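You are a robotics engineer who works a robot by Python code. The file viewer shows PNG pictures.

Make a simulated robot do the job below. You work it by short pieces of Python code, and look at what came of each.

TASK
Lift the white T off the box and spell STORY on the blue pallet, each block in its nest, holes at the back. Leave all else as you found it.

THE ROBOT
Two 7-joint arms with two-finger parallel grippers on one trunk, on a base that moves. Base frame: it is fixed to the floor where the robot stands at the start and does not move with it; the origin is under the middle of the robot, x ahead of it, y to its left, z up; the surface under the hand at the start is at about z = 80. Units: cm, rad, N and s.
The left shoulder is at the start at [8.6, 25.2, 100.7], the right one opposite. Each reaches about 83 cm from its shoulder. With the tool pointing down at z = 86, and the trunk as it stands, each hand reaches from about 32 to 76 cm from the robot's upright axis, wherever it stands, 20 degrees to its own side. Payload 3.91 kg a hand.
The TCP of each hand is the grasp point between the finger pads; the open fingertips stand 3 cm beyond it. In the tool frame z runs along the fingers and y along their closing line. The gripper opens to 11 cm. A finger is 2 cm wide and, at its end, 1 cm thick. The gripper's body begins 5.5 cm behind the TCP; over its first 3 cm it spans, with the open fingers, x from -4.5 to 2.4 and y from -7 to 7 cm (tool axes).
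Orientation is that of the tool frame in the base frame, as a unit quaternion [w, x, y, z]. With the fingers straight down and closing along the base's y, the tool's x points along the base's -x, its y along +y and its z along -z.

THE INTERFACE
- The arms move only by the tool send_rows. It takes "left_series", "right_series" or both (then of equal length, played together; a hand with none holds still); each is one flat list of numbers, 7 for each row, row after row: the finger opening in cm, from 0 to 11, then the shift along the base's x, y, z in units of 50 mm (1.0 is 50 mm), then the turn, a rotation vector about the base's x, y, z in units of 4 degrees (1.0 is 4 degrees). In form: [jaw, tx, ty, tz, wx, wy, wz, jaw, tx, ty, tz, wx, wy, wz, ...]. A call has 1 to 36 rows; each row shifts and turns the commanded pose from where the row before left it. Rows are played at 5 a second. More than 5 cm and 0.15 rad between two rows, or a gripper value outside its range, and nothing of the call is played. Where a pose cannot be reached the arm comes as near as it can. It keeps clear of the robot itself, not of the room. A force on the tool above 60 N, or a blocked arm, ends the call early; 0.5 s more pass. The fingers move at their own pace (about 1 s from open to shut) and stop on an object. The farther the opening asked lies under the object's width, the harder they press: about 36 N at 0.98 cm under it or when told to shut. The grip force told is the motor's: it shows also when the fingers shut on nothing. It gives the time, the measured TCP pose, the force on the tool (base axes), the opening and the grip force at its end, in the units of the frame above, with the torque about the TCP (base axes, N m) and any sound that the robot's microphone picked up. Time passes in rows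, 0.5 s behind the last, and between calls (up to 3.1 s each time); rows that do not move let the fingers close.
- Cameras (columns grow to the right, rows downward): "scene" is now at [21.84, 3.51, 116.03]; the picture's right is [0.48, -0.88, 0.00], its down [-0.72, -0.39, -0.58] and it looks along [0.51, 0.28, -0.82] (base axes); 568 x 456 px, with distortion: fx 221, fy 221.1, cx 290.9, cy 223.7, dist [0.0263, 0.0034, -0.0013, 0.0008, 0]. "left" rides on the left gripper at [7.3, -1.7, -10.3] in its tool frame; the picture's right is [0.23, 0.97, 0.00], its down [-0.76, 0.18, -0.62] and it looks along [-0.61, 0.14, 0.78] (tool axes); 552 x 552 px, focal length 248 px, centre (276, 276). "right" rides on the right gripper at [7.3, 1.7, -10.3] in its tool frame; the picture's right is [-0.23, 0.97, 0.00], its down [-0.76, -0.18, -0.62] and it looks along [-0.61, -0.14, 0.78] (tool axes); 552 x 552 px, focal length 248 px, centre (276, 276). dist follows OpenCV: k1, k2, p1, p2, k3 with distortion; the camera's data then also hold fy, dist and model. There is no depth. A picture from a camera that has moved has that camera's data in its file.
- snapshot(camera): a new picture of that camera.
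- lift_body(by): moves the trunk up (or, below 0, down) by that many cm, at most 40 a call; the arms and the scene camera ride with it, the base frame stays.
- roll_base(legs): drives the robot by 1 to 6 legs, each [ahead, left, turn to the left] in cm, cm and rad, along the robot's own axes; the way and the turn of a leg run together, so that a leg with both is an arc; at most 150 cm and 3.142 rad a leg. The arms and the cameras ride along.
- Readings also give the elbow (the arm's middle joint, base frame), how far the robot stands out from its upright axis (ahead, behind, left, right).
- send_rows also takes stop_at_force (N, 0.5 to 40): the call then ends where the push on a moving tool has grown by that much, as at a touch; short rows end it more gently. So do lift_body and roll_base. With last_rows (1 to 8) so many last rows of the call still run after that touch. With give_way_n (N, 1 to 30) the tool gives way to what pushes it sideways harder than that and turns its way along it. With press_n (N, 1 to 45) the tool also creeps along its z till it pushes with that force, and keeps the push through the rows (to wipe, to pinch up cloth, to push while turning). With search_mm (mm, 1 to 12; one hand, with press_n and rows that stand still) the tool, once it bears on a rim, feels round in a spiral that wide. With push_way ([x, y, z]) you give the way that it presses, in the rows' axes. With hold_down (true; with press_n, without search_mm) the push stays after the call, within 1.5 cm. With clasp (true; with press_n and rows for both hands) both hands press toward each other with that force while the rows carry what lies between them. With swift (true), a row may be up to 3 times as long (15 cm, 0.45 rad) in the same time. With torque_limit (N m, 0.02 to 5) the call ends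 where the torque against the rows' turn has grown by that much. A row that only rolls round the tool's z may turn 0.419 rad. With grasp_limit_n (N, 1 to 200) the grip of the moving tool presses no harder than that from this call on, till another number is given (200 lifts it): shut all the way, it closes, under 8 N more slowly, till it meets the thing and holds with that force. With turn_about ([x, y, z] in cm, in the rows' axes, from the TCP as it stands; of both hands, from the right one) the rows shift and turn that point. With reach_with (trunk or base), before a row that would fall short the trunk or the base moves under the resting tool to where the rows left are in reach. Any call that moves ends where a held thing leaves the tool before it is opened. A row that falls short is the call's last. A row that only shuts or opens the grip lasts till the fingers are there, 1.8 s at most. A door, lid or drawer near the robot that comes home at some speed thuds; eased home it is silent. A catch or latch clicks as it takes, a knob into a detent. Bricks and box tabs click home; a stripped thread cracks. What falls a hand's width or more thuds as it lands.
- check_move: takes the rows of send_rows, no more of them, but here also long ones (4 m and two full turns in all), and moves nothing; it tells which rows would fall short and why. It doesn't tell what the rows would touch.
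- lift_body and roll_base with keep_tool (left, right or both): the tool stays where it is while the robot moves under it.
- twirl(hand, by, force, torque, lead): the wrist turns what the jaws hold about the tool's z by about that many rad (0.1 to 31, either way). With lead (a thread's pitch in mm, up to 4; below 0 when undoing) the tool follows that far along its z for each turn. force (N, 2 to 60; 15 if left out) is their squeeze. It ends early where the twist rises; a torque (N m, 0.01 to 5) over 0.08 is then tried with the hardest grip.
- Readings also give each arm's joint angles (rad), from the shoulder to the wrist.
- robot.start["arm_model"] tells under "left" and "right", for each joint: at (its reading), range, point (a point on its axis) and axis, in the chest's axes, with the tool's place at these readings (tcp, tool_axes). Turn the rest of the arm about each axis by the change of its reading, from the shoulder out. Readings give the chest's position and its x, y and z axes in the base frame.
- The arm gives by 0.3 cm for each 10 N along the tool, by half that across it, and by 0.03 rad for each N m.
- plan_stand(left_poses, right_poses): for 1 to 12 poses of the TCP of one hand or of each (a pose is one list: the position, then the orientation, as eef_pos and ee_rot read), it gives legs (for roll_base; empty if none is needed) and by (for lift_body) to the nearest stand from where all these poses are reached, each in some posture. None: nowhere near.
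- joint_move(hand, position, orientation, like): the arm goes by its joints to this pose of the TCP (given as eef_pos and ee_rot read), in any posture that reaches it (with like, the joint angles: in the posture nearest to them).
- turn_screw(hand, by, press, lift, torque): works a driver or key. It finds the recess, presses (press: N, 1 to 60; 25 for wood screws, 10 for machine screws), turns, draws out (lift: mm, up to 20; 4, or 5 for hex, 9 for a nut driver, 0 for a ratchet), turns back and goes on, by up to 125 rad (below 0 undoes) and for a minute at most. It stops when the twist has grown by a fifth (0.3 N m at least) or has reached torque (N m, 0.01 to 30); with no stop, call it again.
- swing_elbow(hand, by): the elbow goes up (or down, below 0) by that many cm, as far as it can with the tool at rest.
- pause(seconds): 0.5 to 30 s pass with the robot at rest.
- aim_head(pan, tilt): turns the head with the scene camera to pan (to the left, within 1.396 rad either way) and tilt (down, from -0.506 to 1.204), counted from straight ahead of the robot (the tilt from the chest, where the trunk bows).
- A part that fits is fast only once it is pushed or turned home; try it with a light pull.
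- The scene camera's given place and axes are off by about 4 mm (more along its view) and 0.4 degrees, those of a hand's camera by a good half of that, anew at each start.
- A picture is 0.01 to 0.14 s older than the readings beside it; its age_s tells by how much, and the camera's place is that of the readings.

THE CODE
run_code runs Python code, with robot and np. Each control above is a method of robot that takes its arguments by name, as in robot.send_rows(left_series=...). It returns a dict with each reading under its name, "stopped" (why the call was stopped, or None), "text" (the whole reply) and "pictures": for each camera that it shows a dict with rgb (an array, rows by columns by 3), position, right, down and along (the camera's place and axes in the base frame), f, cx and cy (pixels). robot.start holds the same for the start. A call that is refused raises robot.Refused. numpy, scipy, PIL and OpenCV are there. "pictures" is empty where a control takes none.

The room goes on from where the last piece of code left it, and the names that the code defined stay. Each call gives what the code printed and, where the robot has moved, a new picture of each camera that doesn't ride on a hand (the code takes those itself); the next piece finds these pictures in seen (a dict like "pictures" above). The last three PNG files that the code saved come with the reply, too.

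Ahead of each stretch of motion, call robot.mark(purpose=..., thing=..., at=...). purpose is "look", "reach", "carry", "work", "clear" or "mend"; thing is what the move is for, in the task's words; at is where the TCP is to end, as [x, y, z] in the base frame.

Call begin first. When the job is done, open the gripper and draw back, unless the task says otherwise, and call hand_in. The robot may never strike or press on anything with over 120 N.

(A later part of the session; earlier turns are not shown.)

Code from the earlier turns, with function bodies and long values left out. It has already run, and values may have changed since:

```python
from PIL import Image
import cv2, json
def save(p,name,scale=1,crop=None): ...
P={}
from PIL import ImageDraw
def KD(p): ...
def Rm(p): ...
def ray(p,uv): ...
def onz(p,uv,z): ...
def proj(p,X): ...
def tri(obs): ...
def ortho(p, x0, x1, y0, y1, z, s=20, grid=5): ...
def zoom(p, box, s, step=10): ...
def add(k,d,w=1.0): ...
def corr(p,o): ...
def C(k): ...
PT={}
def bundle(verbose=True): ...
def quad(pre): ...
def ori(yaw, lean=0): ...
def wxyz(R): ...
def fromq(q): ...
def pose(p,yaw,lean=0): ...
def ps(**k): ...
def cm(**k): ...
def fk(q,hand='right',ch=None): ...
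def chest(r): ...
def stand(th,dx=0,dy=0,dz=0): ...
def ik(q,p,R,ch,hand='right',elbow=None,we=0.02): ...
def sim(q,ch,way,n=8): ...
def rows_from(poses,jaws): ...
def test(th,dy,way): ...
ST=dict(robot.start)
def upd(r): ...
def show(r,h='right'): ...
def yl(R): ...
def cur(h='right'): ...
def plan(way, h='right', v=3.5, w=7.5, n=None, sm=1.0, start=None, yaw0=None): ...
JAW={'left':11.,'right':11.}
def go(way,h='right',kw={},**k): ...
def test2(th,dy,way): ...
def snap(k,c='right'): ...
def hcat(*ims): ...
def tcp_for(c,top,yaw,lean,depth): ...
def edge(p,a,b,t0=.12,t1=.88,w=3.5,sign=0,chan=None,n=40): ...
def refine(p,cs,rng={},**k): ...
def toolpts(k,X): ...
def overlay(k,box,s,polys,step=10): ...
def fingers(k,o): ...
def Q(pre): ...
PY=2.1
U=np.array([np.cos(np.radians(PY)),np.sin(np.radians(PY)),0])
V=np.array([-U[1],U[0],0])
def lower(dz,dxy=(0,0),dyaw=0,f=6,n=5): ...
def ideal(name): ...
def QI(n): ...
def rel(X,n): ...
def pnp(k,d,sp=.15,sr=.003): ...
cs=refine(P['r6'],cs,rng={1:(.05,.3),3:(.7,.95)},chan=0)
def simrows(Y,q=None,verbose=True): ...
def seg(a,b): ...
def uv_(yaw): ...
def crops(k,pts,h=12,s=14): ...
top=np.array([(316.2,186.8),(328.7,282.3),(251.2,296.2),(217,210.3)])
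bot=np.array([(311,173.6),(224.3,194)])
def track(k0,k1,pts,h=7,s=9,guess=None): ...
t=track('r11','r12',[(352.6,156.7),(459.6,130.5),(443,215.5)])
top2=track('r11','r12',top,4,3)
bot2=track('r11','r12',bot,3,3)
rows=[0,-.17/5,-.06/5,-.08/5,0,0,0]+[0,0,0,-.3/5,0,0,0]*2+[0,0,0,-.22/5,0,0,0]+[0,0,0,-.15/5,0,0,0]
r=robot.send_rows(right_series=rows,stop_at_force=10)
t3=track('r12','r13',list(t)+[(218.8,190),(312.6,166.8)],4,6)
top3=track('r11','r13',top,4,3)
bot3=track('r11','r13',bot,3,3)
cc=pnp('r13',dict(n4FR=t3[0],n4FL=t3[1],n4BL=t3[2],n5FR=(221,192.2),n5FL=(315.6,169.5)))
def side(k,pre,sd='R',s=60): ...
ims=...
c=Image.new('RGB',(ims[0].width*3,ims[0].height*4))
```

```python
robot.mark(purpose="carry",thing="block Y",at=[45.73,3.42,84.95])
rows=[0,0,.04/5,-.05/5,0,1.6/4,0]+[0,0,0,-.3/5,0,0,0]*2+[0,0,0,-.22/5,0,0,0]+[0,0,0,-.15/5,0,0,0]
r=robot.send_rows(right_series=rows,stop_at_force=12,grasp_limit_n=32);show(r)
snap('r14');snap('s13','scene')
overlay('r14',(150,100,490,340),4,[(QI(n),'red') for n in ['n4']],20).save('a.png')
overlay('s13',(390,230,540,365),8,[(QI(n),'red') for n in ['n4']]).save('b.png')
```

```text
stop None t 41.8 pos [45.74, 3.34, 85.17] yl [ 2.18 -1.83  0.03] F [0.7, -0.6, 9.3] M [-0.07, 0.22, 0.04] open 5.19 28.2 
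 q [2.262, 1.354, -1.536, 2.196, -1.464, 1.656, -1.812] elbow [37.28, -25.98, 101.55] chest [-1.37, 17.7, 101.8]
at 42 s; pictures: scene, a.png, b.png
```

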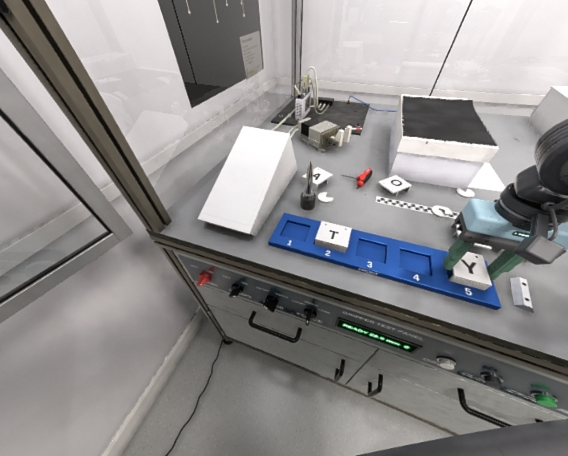

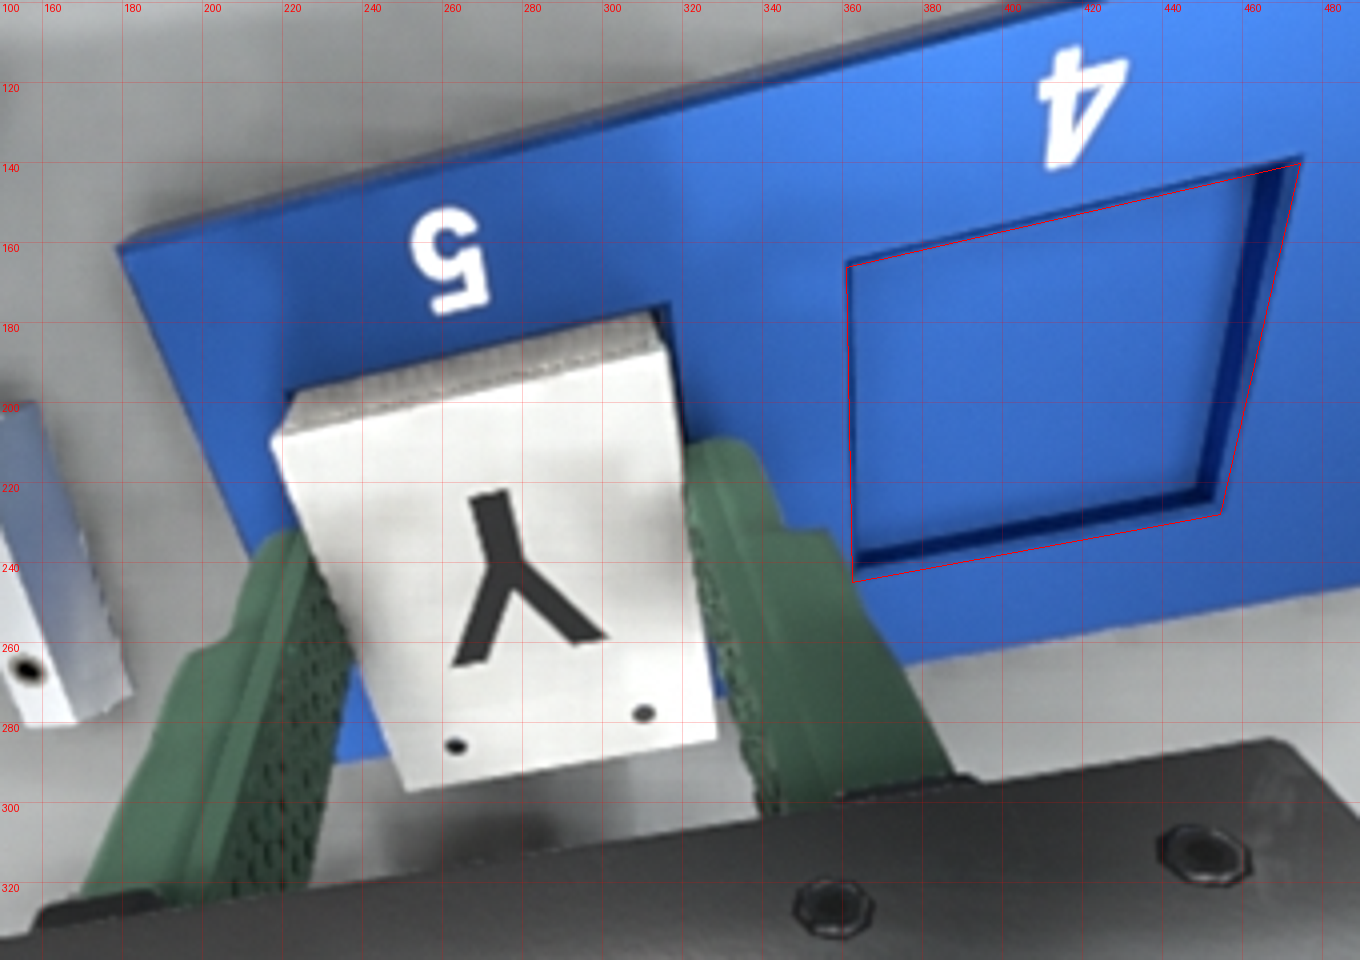

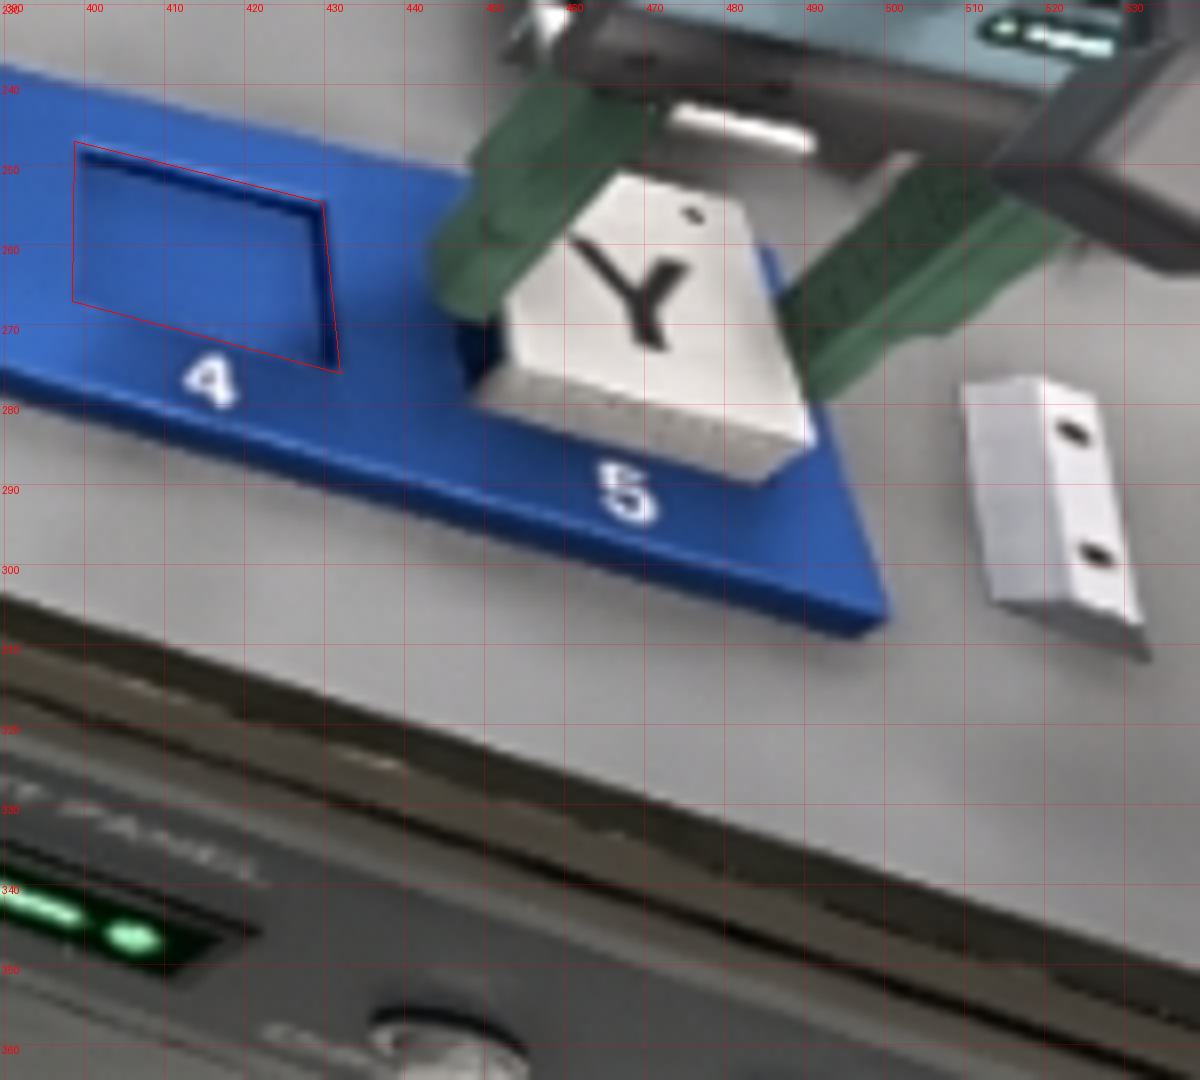

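```python
t4=track('r13','r14',t3[:3],4,10);print(t4)
top4=track('r13','r14',top3,4,3)
cc=pnp('r14',dict(n4FR=t4[0],n4FL=t4[1],n4BL=t4[2],n5FR=(220.5,197.5),n5FL=(317,174.5)))
print('cam',rel(cc['position'],'n5'))
for a,b in zip(top4,[(453,275),(466.7,250.8),(482.2,254.7),(491.5,285)]):
    X,e=tri([(cc,a),(C('s13'),b)]);print(rel(X,'n5'),e)
for z in [83.3,83.4]: print(z,rel(onz(cc,top4,z),'n5')[:,:2].ravel())
print('T');csT=refine(P['r8'],cs,chan=0)
for a,b in zip(csT,[(302.5,267.3),(310.7,244.5),(343.8,253.8),(338.5,278)]):
    X,e=tri([(C('r8'),a),(C('s9'),b)]);print(rel(X,'n2'),e)
```

```text
[[360.85 164.2 ]
 [475.35 137.62]
 [455.62 226.88]]
pnp [0.02 0.08 0.06] [-0.03  0.07 -0.07] res [ 0.5  0.2  0.1  0.2 -0.1 -0.4 -0.1 -0.3 -0.4  0.3]
cam [[-6.69  1.62 95.8 ]]
[[-2.34  2.6  83.15]] [array([0.5, 0.5]), array([0.1, 0.2])]
[[ 0.27  2.22 87.31]] [array([-1.8, -4.6]), array([ 0. , -1.3])]
[[ 3.8  -2.63 83.55]] [array([-0.1, -0.2]), array([-0. , -0.1])]
[[-2.44 -2.7  83.34]] [array([-0.9, -0.4]), array([-0.3, -0.2])]
83.3 [-2.43  2.57  3.96  2.58  4.03 -2.72 -2.4  -2.68]
83.4 [-2.46  2.56  3.87  2.57  3.94 -2.68 -2.43 -2.64]
T
[[-1.99  3.09 83.29]] [array([-0.1, -0.2]), array([0., 0.])]
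[[ 3.32  3.08 83.58]] [array([-0. , -0.1]), array([0., 0.])]
[[ 3.4  -3.32 83.3 ]] [array([0.6, 0.8]), array([-0.3,  0.1])]
[[-1.99 -3.35 83.25]] [array([0.5, 0.8]), array([-0.3,  0.1])]
at 42 s; pictures: none, as the robot has not moved
```

```python
cR=Q('bR').mean(0);gR=cR-0.6*uv_(-32.75);gR[2]=84.42
p0=cur()[0]
way=[(p0+[0,0,3.3],2,-1,6.6,2.0),(gR+[-.5,.5,4],-32.75,0,7.3),(gR,-32.75,0,7.3,1.6)]
JAW['right']=6.6
q=simrows(plan(way)[1]);el=fk(q,'right',chest(ST))[2][3]
assert el[1]>-28.5
robot.mark(purpose="clear",thing="block Y",at=(p0+[0,0,3.3]).tolist())
r=robot.send_rows(right_series=[6.6,0,0,.25/5,0,0,0]);show(r)
robot.mark(purpose="reach",thing="block R",at=gR.tolist())
r=go(way)
snap('r15');snap('s14','scene')
overlay('r15',(150,130,420,340),4,[(Q(n),'red') for n in ['bR']],20).save('a.png')
overlay('s14',(260,195,540,325),5,[],0).save('b.png')
```

```text
err 0.00 q [ 2.25  1.4  -1.55  1.31 -1.58  1.64 -2.13] elbow [ 36.23 -26.96 101.2 ] post dist 10.9
stop None t 42.6 pos [45.6, 3.33, 84.97] yl [ 2.06 -1.6   0.03] F [-0.4, -1.0, 1.0] M [-0.01, -0.02, 0.03] open 6.61 0.0 
 q [2.26, 1.36, -1.536, 2.204, -1.47, 1.653, -1.808] elbow [36.71, -26.09, 101.32] chest [-1.32, 17.69, 101.79]
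stop None t 45.8 pos [65.26, -16.7, 84.34] yl [-32.63  -0.22  -0.06] F [-0.1, -0.6, -0.4] M [-0.01, 0.01, 0.02] open 7.16 0.1 
 q [2.224, 1.393, -1.529, 1.309, -1.581, 1.649, -2.135] elbow [36.27, -26.97, 101.13] chest [-1.32, 17.69, 101.78]
at 46 s; pictures: scene, a.png, b.png
```

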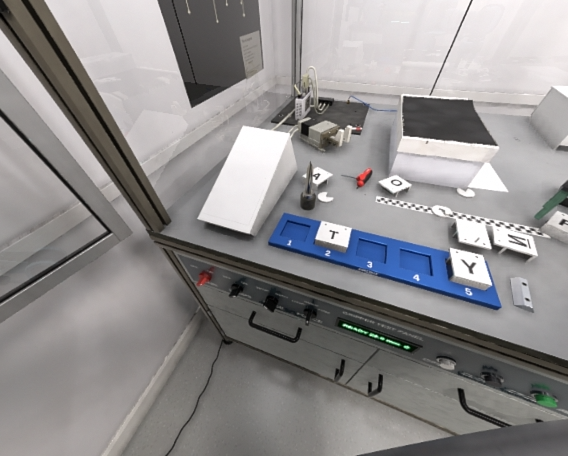

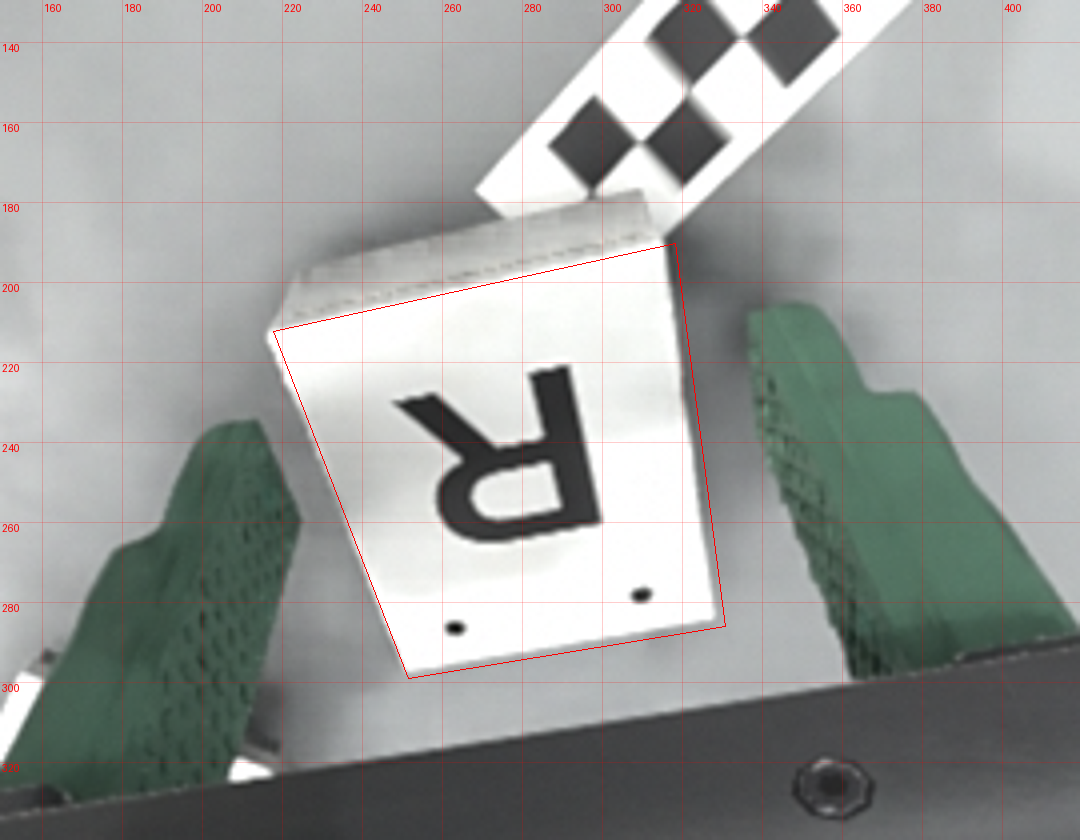

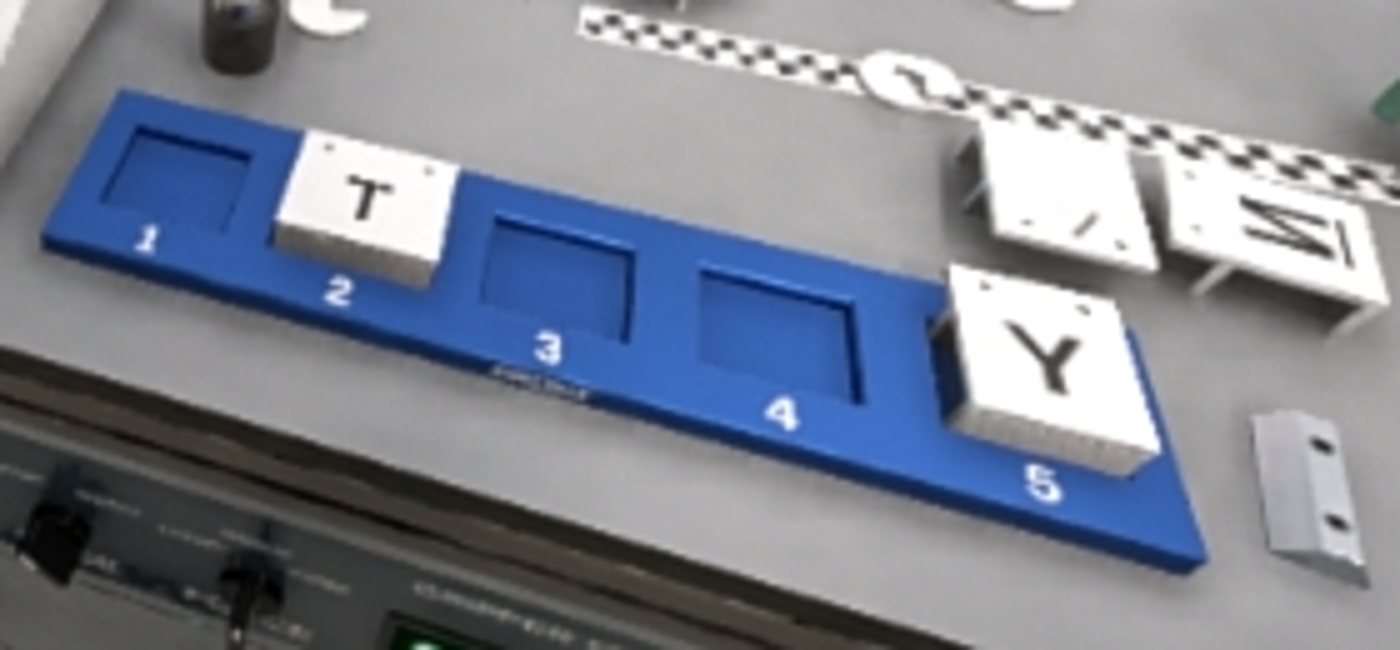

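```python
robot.mark(purpose="reach",thing="block R",at=cur()[0].tolist())
r=robot.send_rows(right_series=[0,0,0,0,0,0,0],grasp_limit_n=32);JAW['right']=0;show(r)
snap('r16');zpick=cur()[0][2]
assert 4.9<r['right_opening']<5.6
gp=QI('n4').mean(0)+0.17*U-0.06*V;gp[2]=zpick+0.68
p0=cur()[0]
robot.mark(purpose="carry",thing="block R",at=gp.tolist())
r=go([(p0+[-.3,.3,4.6],-32.7,0,0,2.2),(gp+[0.3,-.4,4.2],PY,0,0),(gp+[0,0,1.1],PY,0,0,1.4)])
snap('r17');snap('s15','scene')
overlay('r17',(100,100,490,340),3,[(QI(n),'red') for n in ['n3','n4']],20).save('a.png')
overlay('s15',(350,220,500,320),8,[(QI(n),'red') for n in ['n3','n4']]).save('b.png')
pr=proj(C('r17'),[ideal(n) for n in ['n3FR','n3FL','n3BL','n3BR']])
crops('r17',list(pr)+[(222,199),(312,177),(251,295),(328,282)],14,13).save('c.png')
```

```text
stop None t 47.2 pos [65.26, -16.69, 84.34] yl [-32.63  -0.22  -0.06] F [-0.3, -0.1, -0.2] M [-0.01, -0.04, 0.0] open 5.19 31.6 
 q [2.224, 1.393, -1.529, 1.309, -1.583, 1.649, -2.135] elbow [36.27, -26.97, 101.13] chest [-1.32, 17.69, 101.78]
stop None t 50.9 pos [45.36, 11.59, 86.12] yl [2.06 0.35 0.34] F [0.4, -0.3, -0.8] M [0.02, -0.01, -0.04] open 5.2 31.8 
 q [2.267, 1.103, -1.515, 2.14, -1.478, 1.653, -1.613] elbow [41.98, -19.2, 102.46] chest [-1.32, 17.69, 101.78]
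at 51 s; pictures: scene, a.png, b.png, c.png
```

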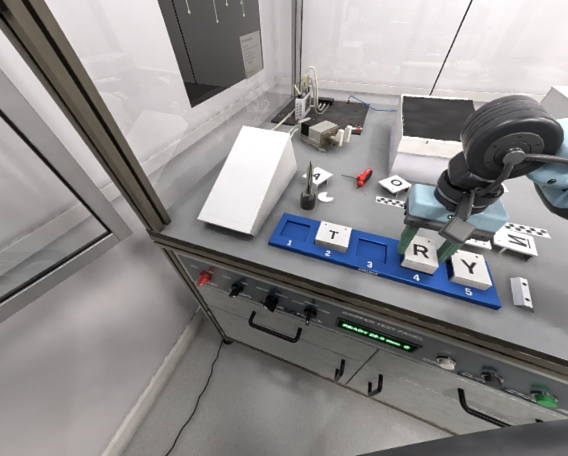

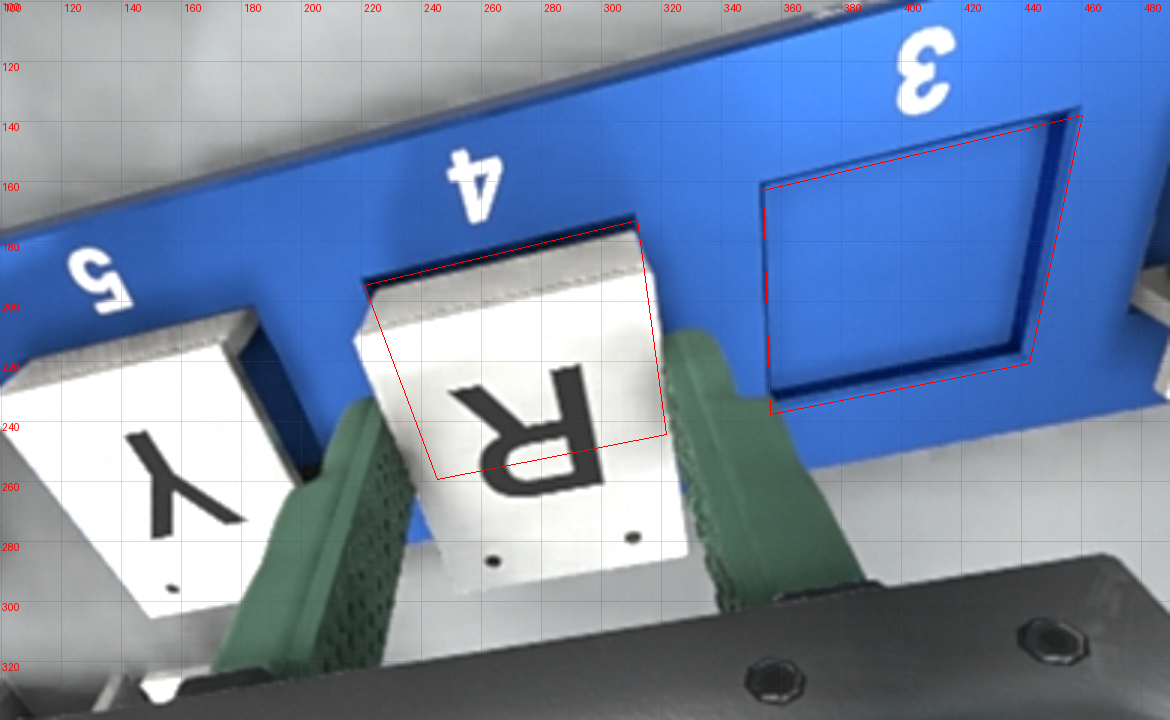

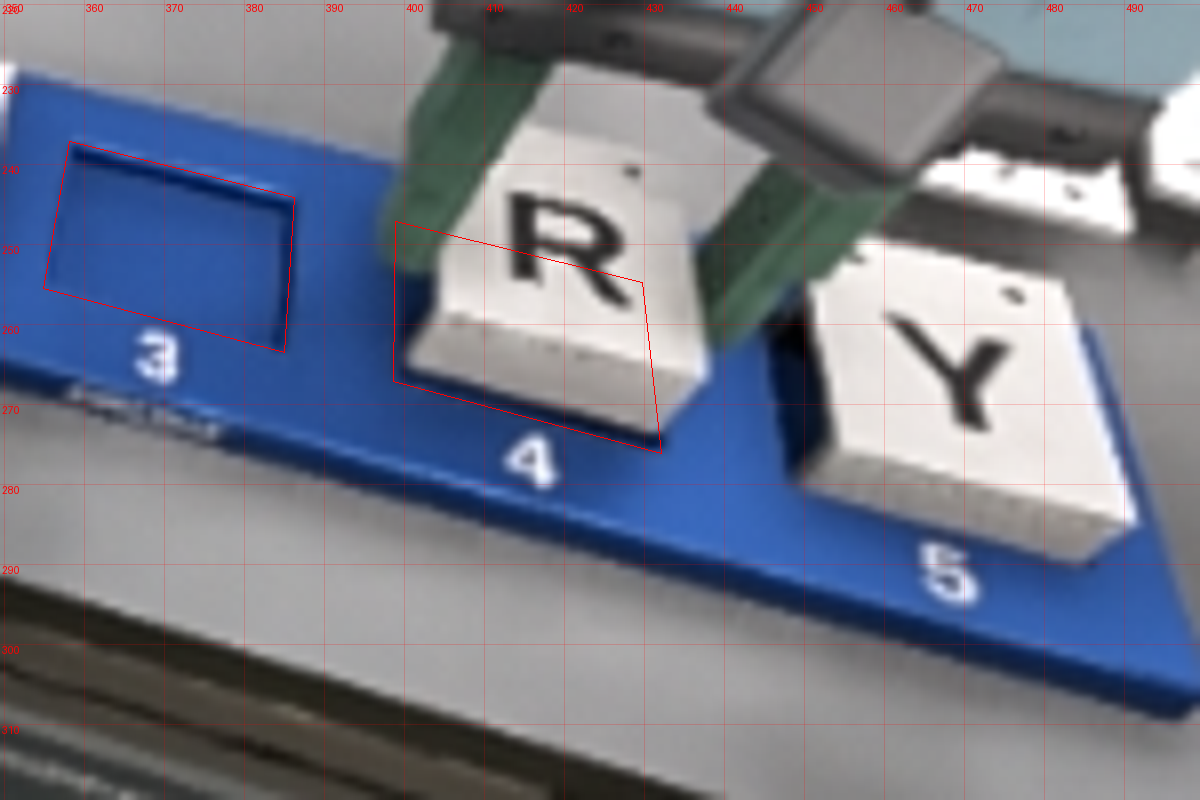

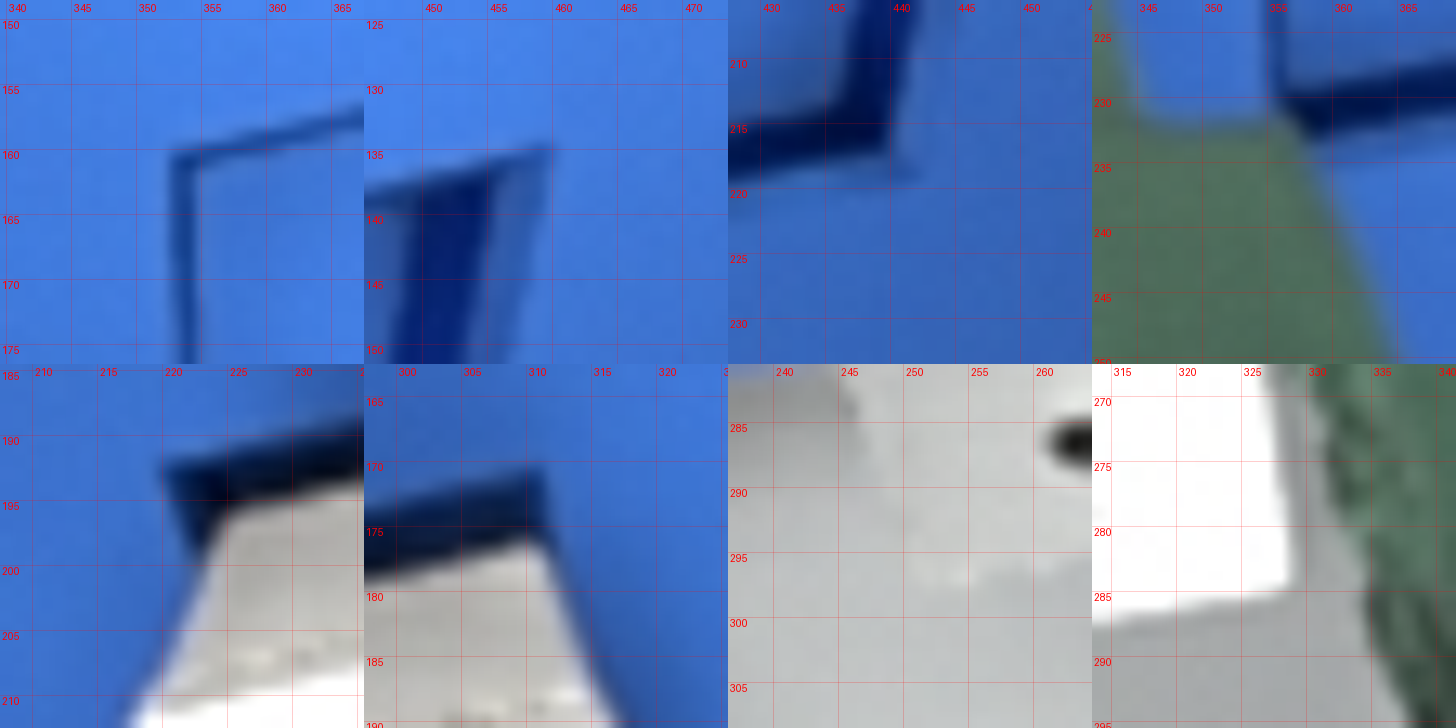

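```python
cc=pnp('r17',dict(n3FR=(352.5,160.1),n3FL=(460.2,134.3),n3BL=(442.5,219.3),n4FR=(219.6,192.3),n4FL=(311.3,170.2)))
top=np.array([(316.7,189.5),(328.8,284.7),(251.5,298.3),(217.3,212.5)]);bot=np.array([(311.2,175.8),(224.8,195.8)])
print('cam',rel(cc['position'],'n4'))
for z in [84.2,84.3,84.4]:
    print(z,rel(onz(cc,top,z),'n4')[:,:2].ravel(),rel(onz(cc,bot,z-2.2),'n4')[:,:2].ravel())
for a,b in [(bot[0],(400.2,264.7)),(bot[1],(431.2,273.5))]:
    X,e=tri([(cc,a),(C('s15'),b)]);print(rel(X,'n4'),e)
```

```text
pnp [0.09 0.12 0.08] [-0.01  0.04 -0.02] res [ 0.6  0.2  0.   0.4  0.  -0.7 -0.2 -0.2 -0.5  0.2]
cam [[-7.18  1.76 96.53]]
84.2 [-2.33  2.78  4.18  2.77  4.21 -2.57 -2.3  -2.52] [-2.32  2.75 -2.33 -2.45]
84.3 [-2.37  2.77  4.09  2.76  4.12 -2.54 -2.34 -2.48] [-2.35  2.74 -2.37 -2.42]
84.4 [-2.41  2.76  3.99  2.75  4.02 -2.5  -2.38 -2.45] [-2.38  2.74 -2.4  -2.39]
[[-2.4   2.75 82.3 ]] [array([0.4, 0.2]), array([0.1, 0.1])]
[[-2.38 -2.42 82.14]] [array([-0.2, -0. ]), array([-0.1, -0. ])]
at 51 s; pictures: none, as the robot has not moved
```

```python
def seat(dx,dy,dz,dyaw=0,dp=0):
    rows=[0,dx/5,dy/5,-.12/5,0,dp/4,dyaw/4]
    rest=dz-.12
    for f in [.3,.3,.24,.16]: rows+=[0,0,0,-rest*f/5,0,0,0]
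    r=robot.send_rows(right_series=[float(x) for x in rows],stop_at_force=14);show(r);return r
robot.mark(purpose="carry",thing="block R",at=[45.3,11.45,85.0])
r=seat(-0.05,-0.14,1.25)
snap('r18');snap('s16','scene')
overlay('r18',(100,100,490,340),3,[(QI(n),'red') for n in ['n3']],20).save('a.png')
overlay('s16',(350,220,500,320),8,[(QI(n),'red') for n in ['n3']]).save('b.png')
```

```text
stop None t 52.1 pos [45.21, 11.38, 85.21] yl [2.06 0.35 0.22] F [1.4, 0.0, 4.7] M [-0.14, 0.09, 0.0] open 5.2 31.0 
 q [2.246, 1.11, -1.524, 2.147, -1.499, 1.637, -1.614] elbow [41.51, -19.16, 101.92] chest [-1.35, 17.7, 101.79]
at 52 s; pictures: scene, a.png, b.png
```

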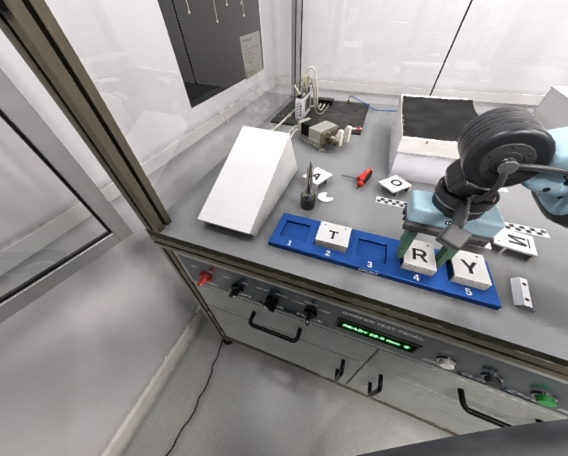

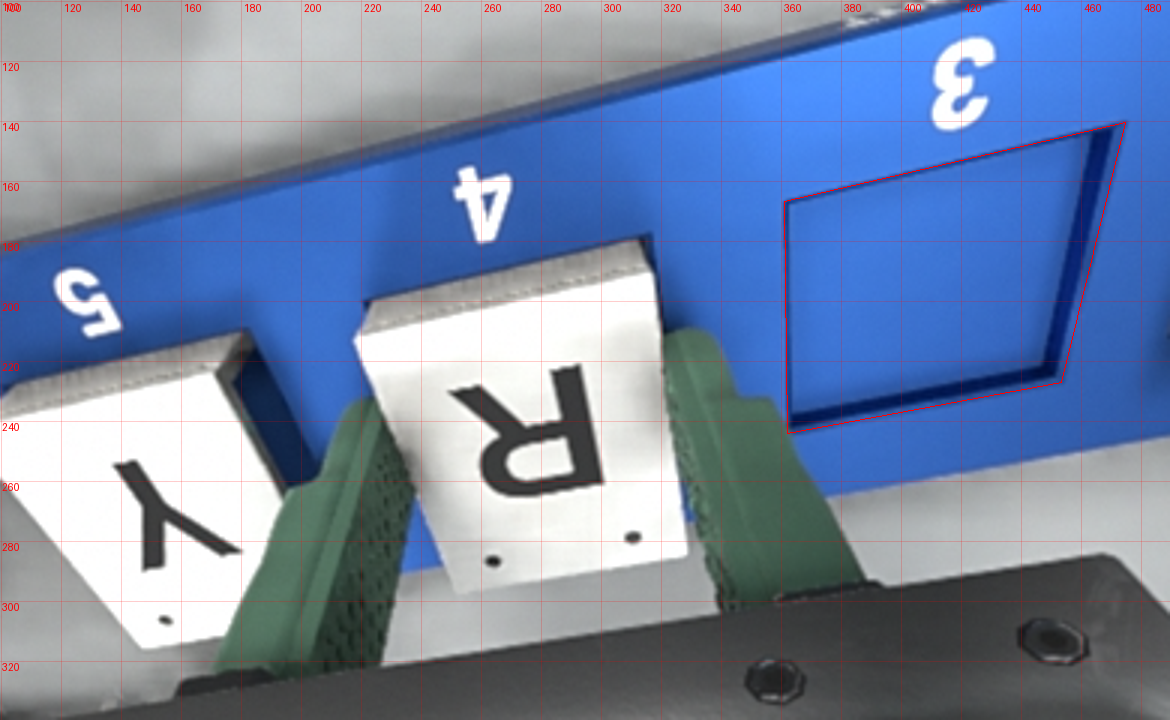

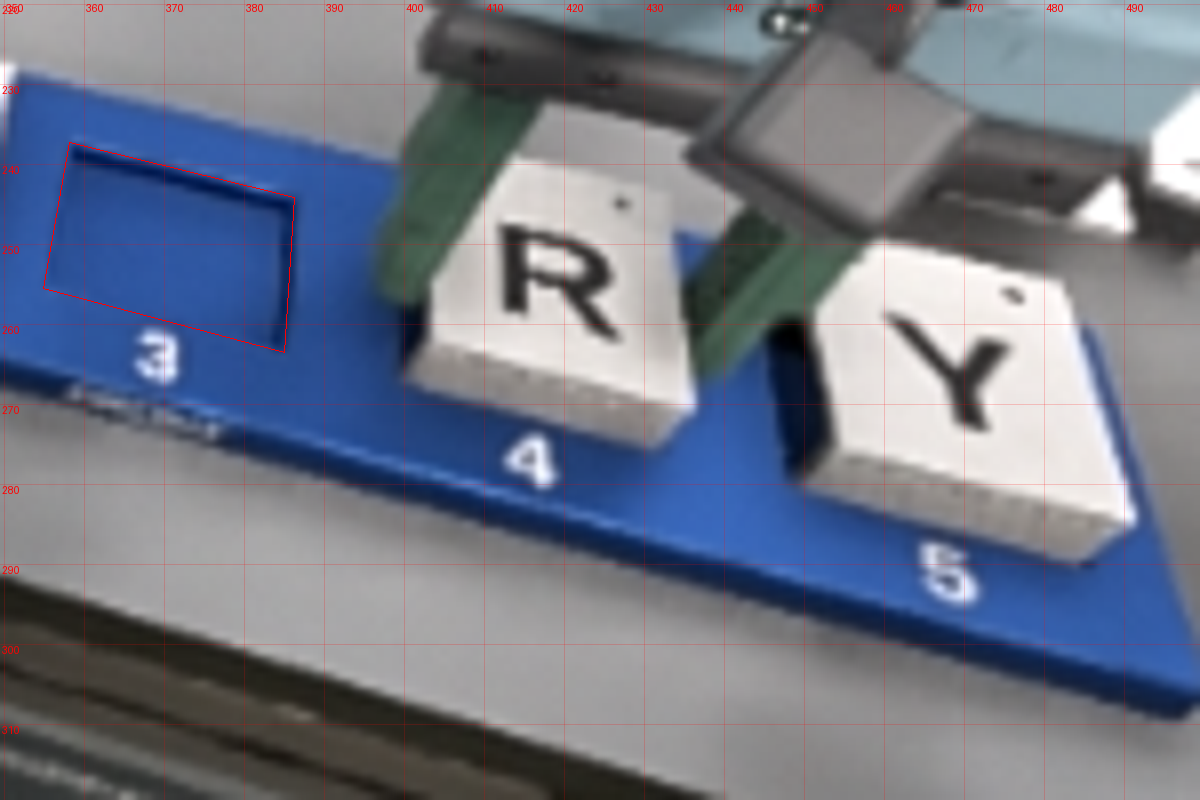

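```python
hcat(zoom(P['s4'],(375,135,520,215),6),zoom(P['r3'],(100,275,240,335),4)).save('a.png')
print(tri([(C('scene'),(342,90.7)),(C('s2'),(169.5,150)),(C('s4'),(400.5,150.5)),(C('r3'),(115,302))]))
print(onz(C('r3'),[(115,303),(147,308),(205,319)],92.3))
print(onz(C('r1'),[(446,158),(470,70),(488,2)],92.3),onz(C('r1'),[(428,158),(461,2)],88.3))
def body_clear(g,yaw,lean):
    R=ori(yaw,lean);G=np.array(np.meshgrid(np.linspace(-4.5,2.4,15),np.linspace(-7,7,29),np.linspace(-13,-5.5,16))).reshape(3,-1).T
    F=np.array(np.meshgrid([-1,1],[-5.4,-3.6,3.6,5.4],np.linspace(-5.5,3,10))).reshape(3,-1).T
    out=[]
    for S in (G,F):
        X=g+R.apply(S);lo=np.array([74.3,-1.6,80]);hi=np.array([105,19.3,92.6])
        out.append(np.linalg.norm(np.maximum(0,np.maximum(lo-X,X-hi)),axis=1).min())
    return np.round(out,2)
cO=Q('bO').mean(0)
for lean in [0,15,20,25]:
    for off in [-.5,0,.5]:
        g=tcp_for(cO+off*uv_(139.8),82.55,-40.2,lean,.9);print(lean,off,g,body_clear(g,-40.2,lean))
hcat(zoom(P['s3'],(205,0,345,150),5,0),zoom(P['s6'],(295,150,415,290),5,0)).save('b.png')
```

```text
(array([74.1 , 18.45, 92.26]), [array([0.7, 0.6]), array([0.1, 0.8]), array([ 0.3, -0.6]), array([-2.9, -0.1])])
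[[74.09 18.14 92.3 ]
 [74.44 15.05 92.3 ]
 [74.86  9.48 92.3 ]]
[[74.86 -1.33 92.3 ]
 [74.56  4.13 92.3 ]
 [74.34  7.43 92.3 ]] [[75.49 -1.59 88.3 ]
 [74.58  8.77 88.3 ]]
0 -0.5 [68.91 16.43 84.65] [0.   1.29]
0 0 [68.53 16.75 84.65] [0.   1.78]
0 0.5 [68.15 17.07 84.65] [0.   2.28]
15 -0.5 [68.47 16.8  84.55] [0.04 1.13]
15 0 [68.09 17.12 84.55] [0.45 1.62]
15 0.5 [67.71 17.44 84.55] [0.93 2.11]
20 -0.5 [68.34 16.91 84.47] [0.69 1.08]
20 0 [67.96 17.24 84.47] [1.18 1.57]
20 0.5 [67.58 17.56 84.47] [1.67 2.06]
25 -0.5 [68.21 17.02 84.37] [1.43 1.04]
25 0 [67.83 17.34 84.37] [1.93 1.53]
25 0.5 [67.45 17.67 84.37] [2.43 2.02]
at 52 s; pictures: a.png, b.png
```

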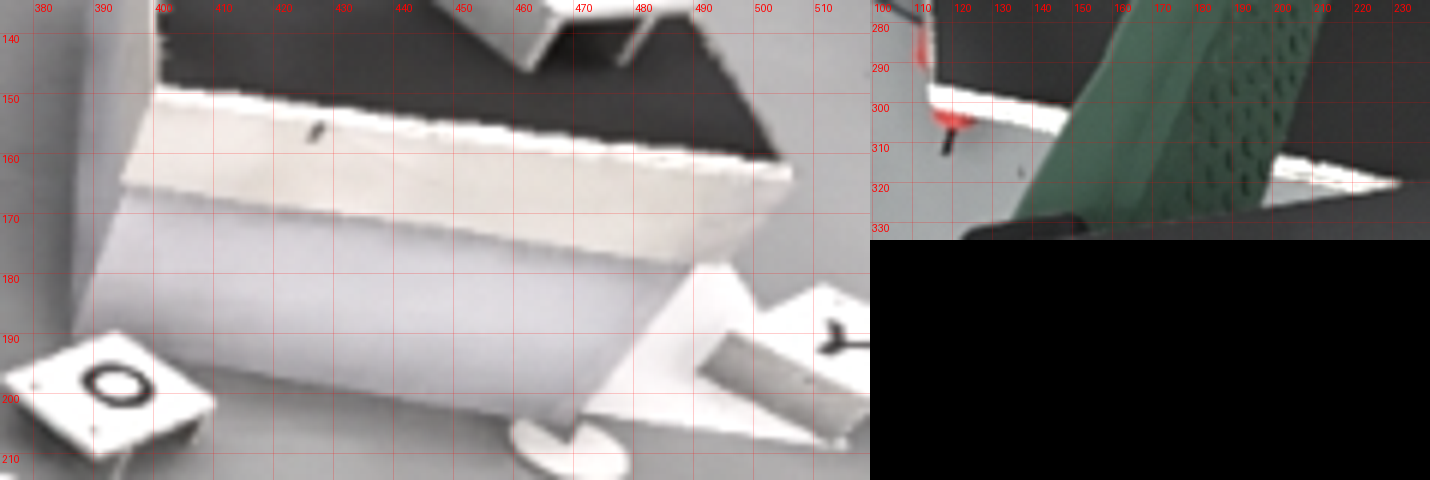

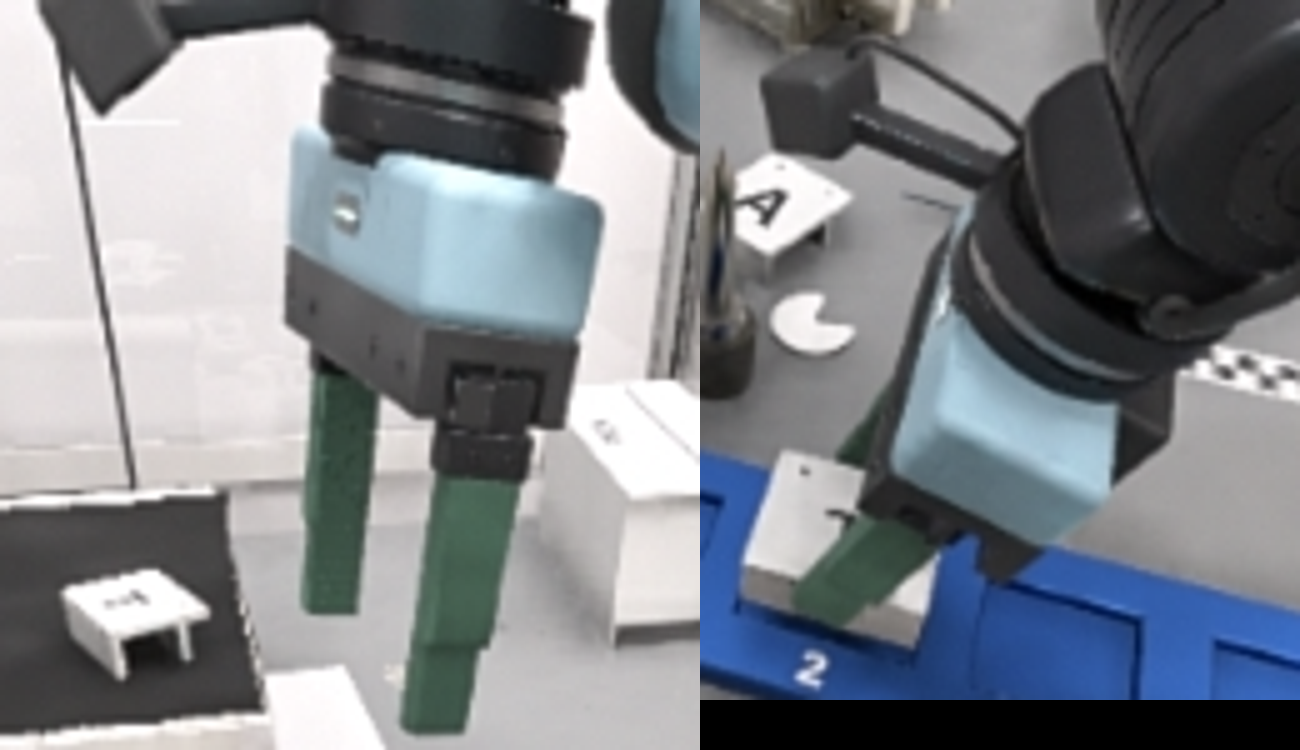

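```python
gO=tcp_for(cO,82.53,-40.2,25,.85);zt=ori(-40.2,25).as_matrix()[:,2]
p0=cur()[0];JAW['right']=6.3
way=[(p0+[0,0,3.3],2,0,6.3,2.0),(gO-4.5*zt,-40.2,25,7.2),(gO,-40.2,25,7.2,1.6)]
q=simrows(plan(way)[1])
g3=tcp_for(QI('n3').mean(0)+0.82*U,83.25,PY-180,25,.85)
cm(right_series=rows_from([cur(),(p0+[0,0,3.3],ori(2)),(gO-4.5*zt,ori(-40.2,25)),(gO,ori(-40.2,25)),((57,15,90),ori(-110,25)),(g3+[0,0,4],ori(-178,25)),(g3,ori(-178,25))],[6]*6))
robot.mark(purpose="clear",thing="block R",at=(p0+[0,0,3.3]).tolist())
r=robot.send_rows(right_series=[6.3,0,0,.15/5,0,0,0]);show(r)
robot.mark(purpose="reach",thing="block O",at=gO.tolist())
r=go(way)
snap('r19');snap('s17','scene')
overlay('r19',(150,130,450,340),4,[(Q(n),'red') for n in ['bO']],20).save('a.png')
overlay('s17',(260,95,540,325),4,[],0).save('b.png')
```

```text
err 0.00 q [ 2.26  0.63 -1.67  1.25 -1.92  1.65 -1.31] elbow [ 45.99  -4.04 102.47] post dist 19.8
every row is in reach
stop None t 52.7 pos [45.21, 11.38, 85.19] yl [ 2.06  0.11 -0.  ] F [0.6, 0.0, -0.1] M [0.02, 0.01, 0.0] open 6.27 0.2 
 q [2.246, 1.108, -1.524, 2.147, -1.497, 1.639, -1.613] elbow [41.51, -19.16, 101.92] chest [-1.33, 17.69, 101.78]
stop None t 55.8 pos [67.63, 17.28, 84.2] yl [-40.21  25.3    0.16] F [0.3, -0.5, 0.1] M [0.0, 0.0, -0.01] open 7.05 0.1 
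 q [2.258, 0.632, -1.679, 1.251, -1.923, 1.642, -1.307] elbow [45.84, -3.91, 102.24] chest [-1.33, 17.79, 101.96]
at 56 s; pictures: scene, a.png, b.png
```

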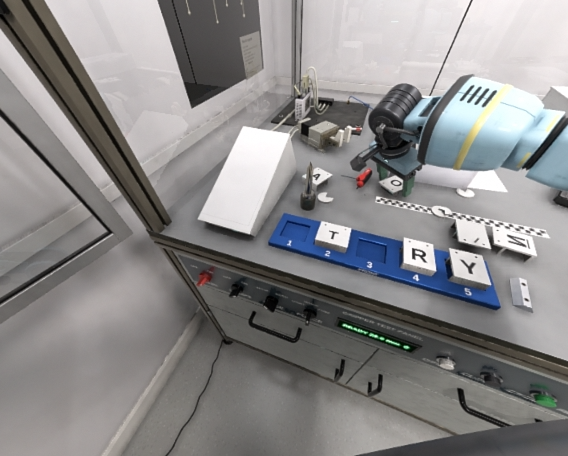

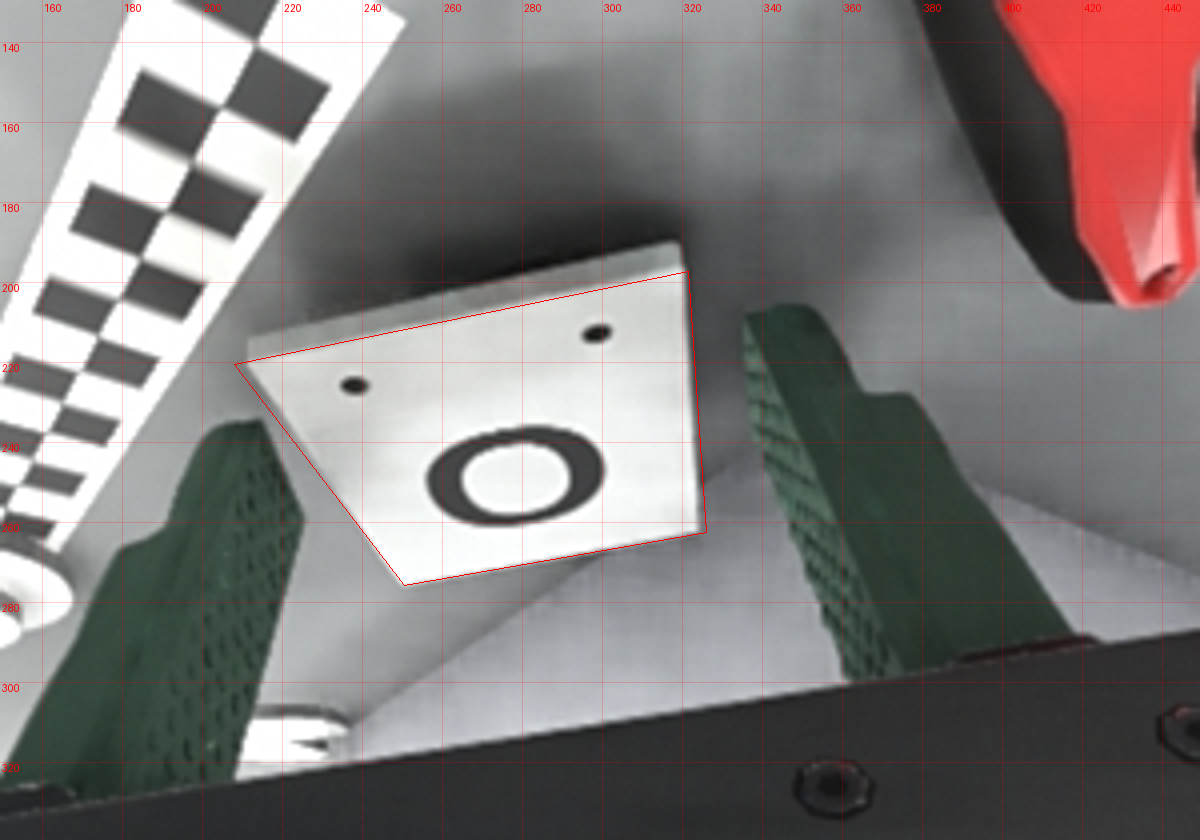

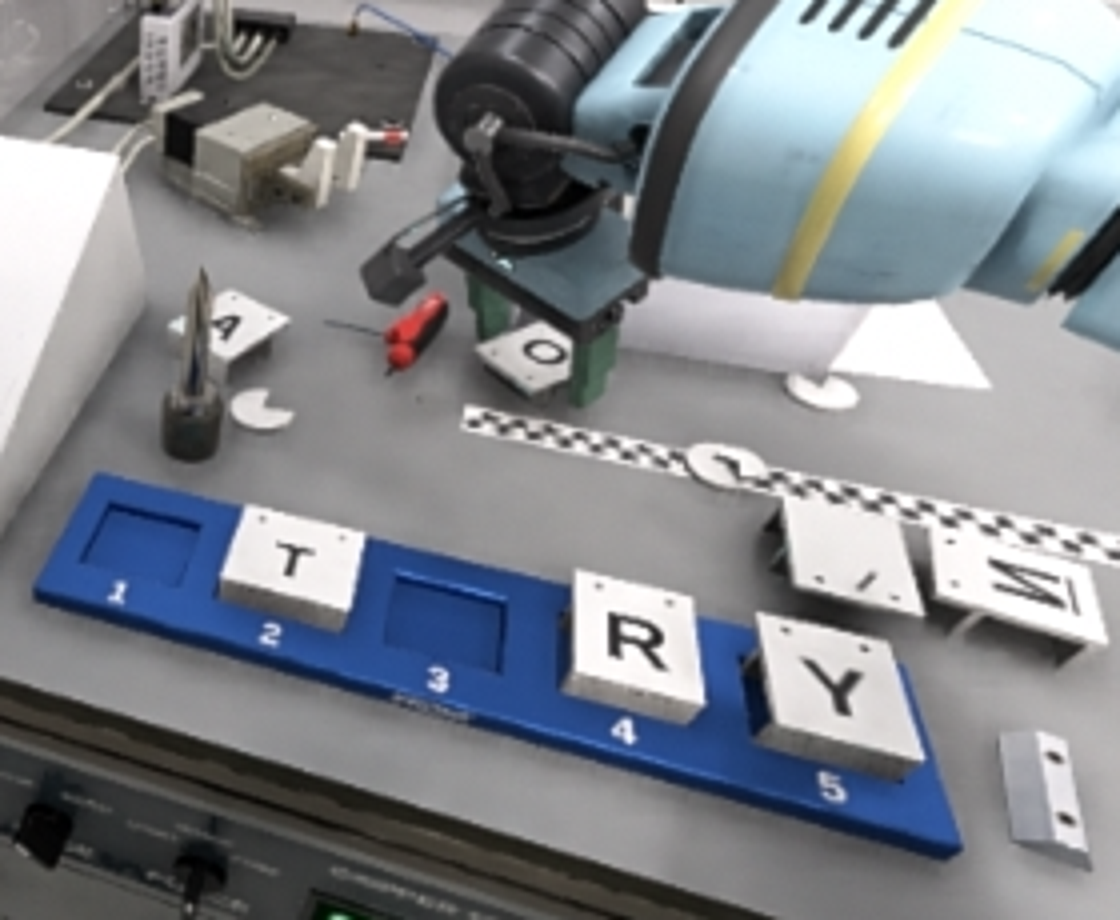

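```python
robot.mark(purpose="reach",thing="block O",at=gO.tolist())
r=robot.send_rows(right_series=[6.2,0,0,.15/5,0,0,0, 0,0,0,0,0,0,0],grasp_limit_n=32);JAW['right']=0;show(r)
snap('r20')
crops('r20',[(212,218),(320,194),(324,262),(251,275)],14,13).save('a.png')
overlay('r20',(150,130,450,340),4,[(Q(n),'red') for n in ['bO']],20).save('b.png')
```

```text
stop None t 56.6 pos [67.77, 17.45, 84.52] yl [-40.33  25.29   0.18] F [0.1, 0.1, 0.7] M [0.0, 0.02, -0.01] open 5.2 28.7 
 q [2.262, 0.632, -1.677, 1.251, -1.922, 1.646, -1.309] elbow [45.96, -4.04, 102.83] chest [-1.33, 17.79, 101.96]
at 57 s; pictures: scene, a.png, b.png
```

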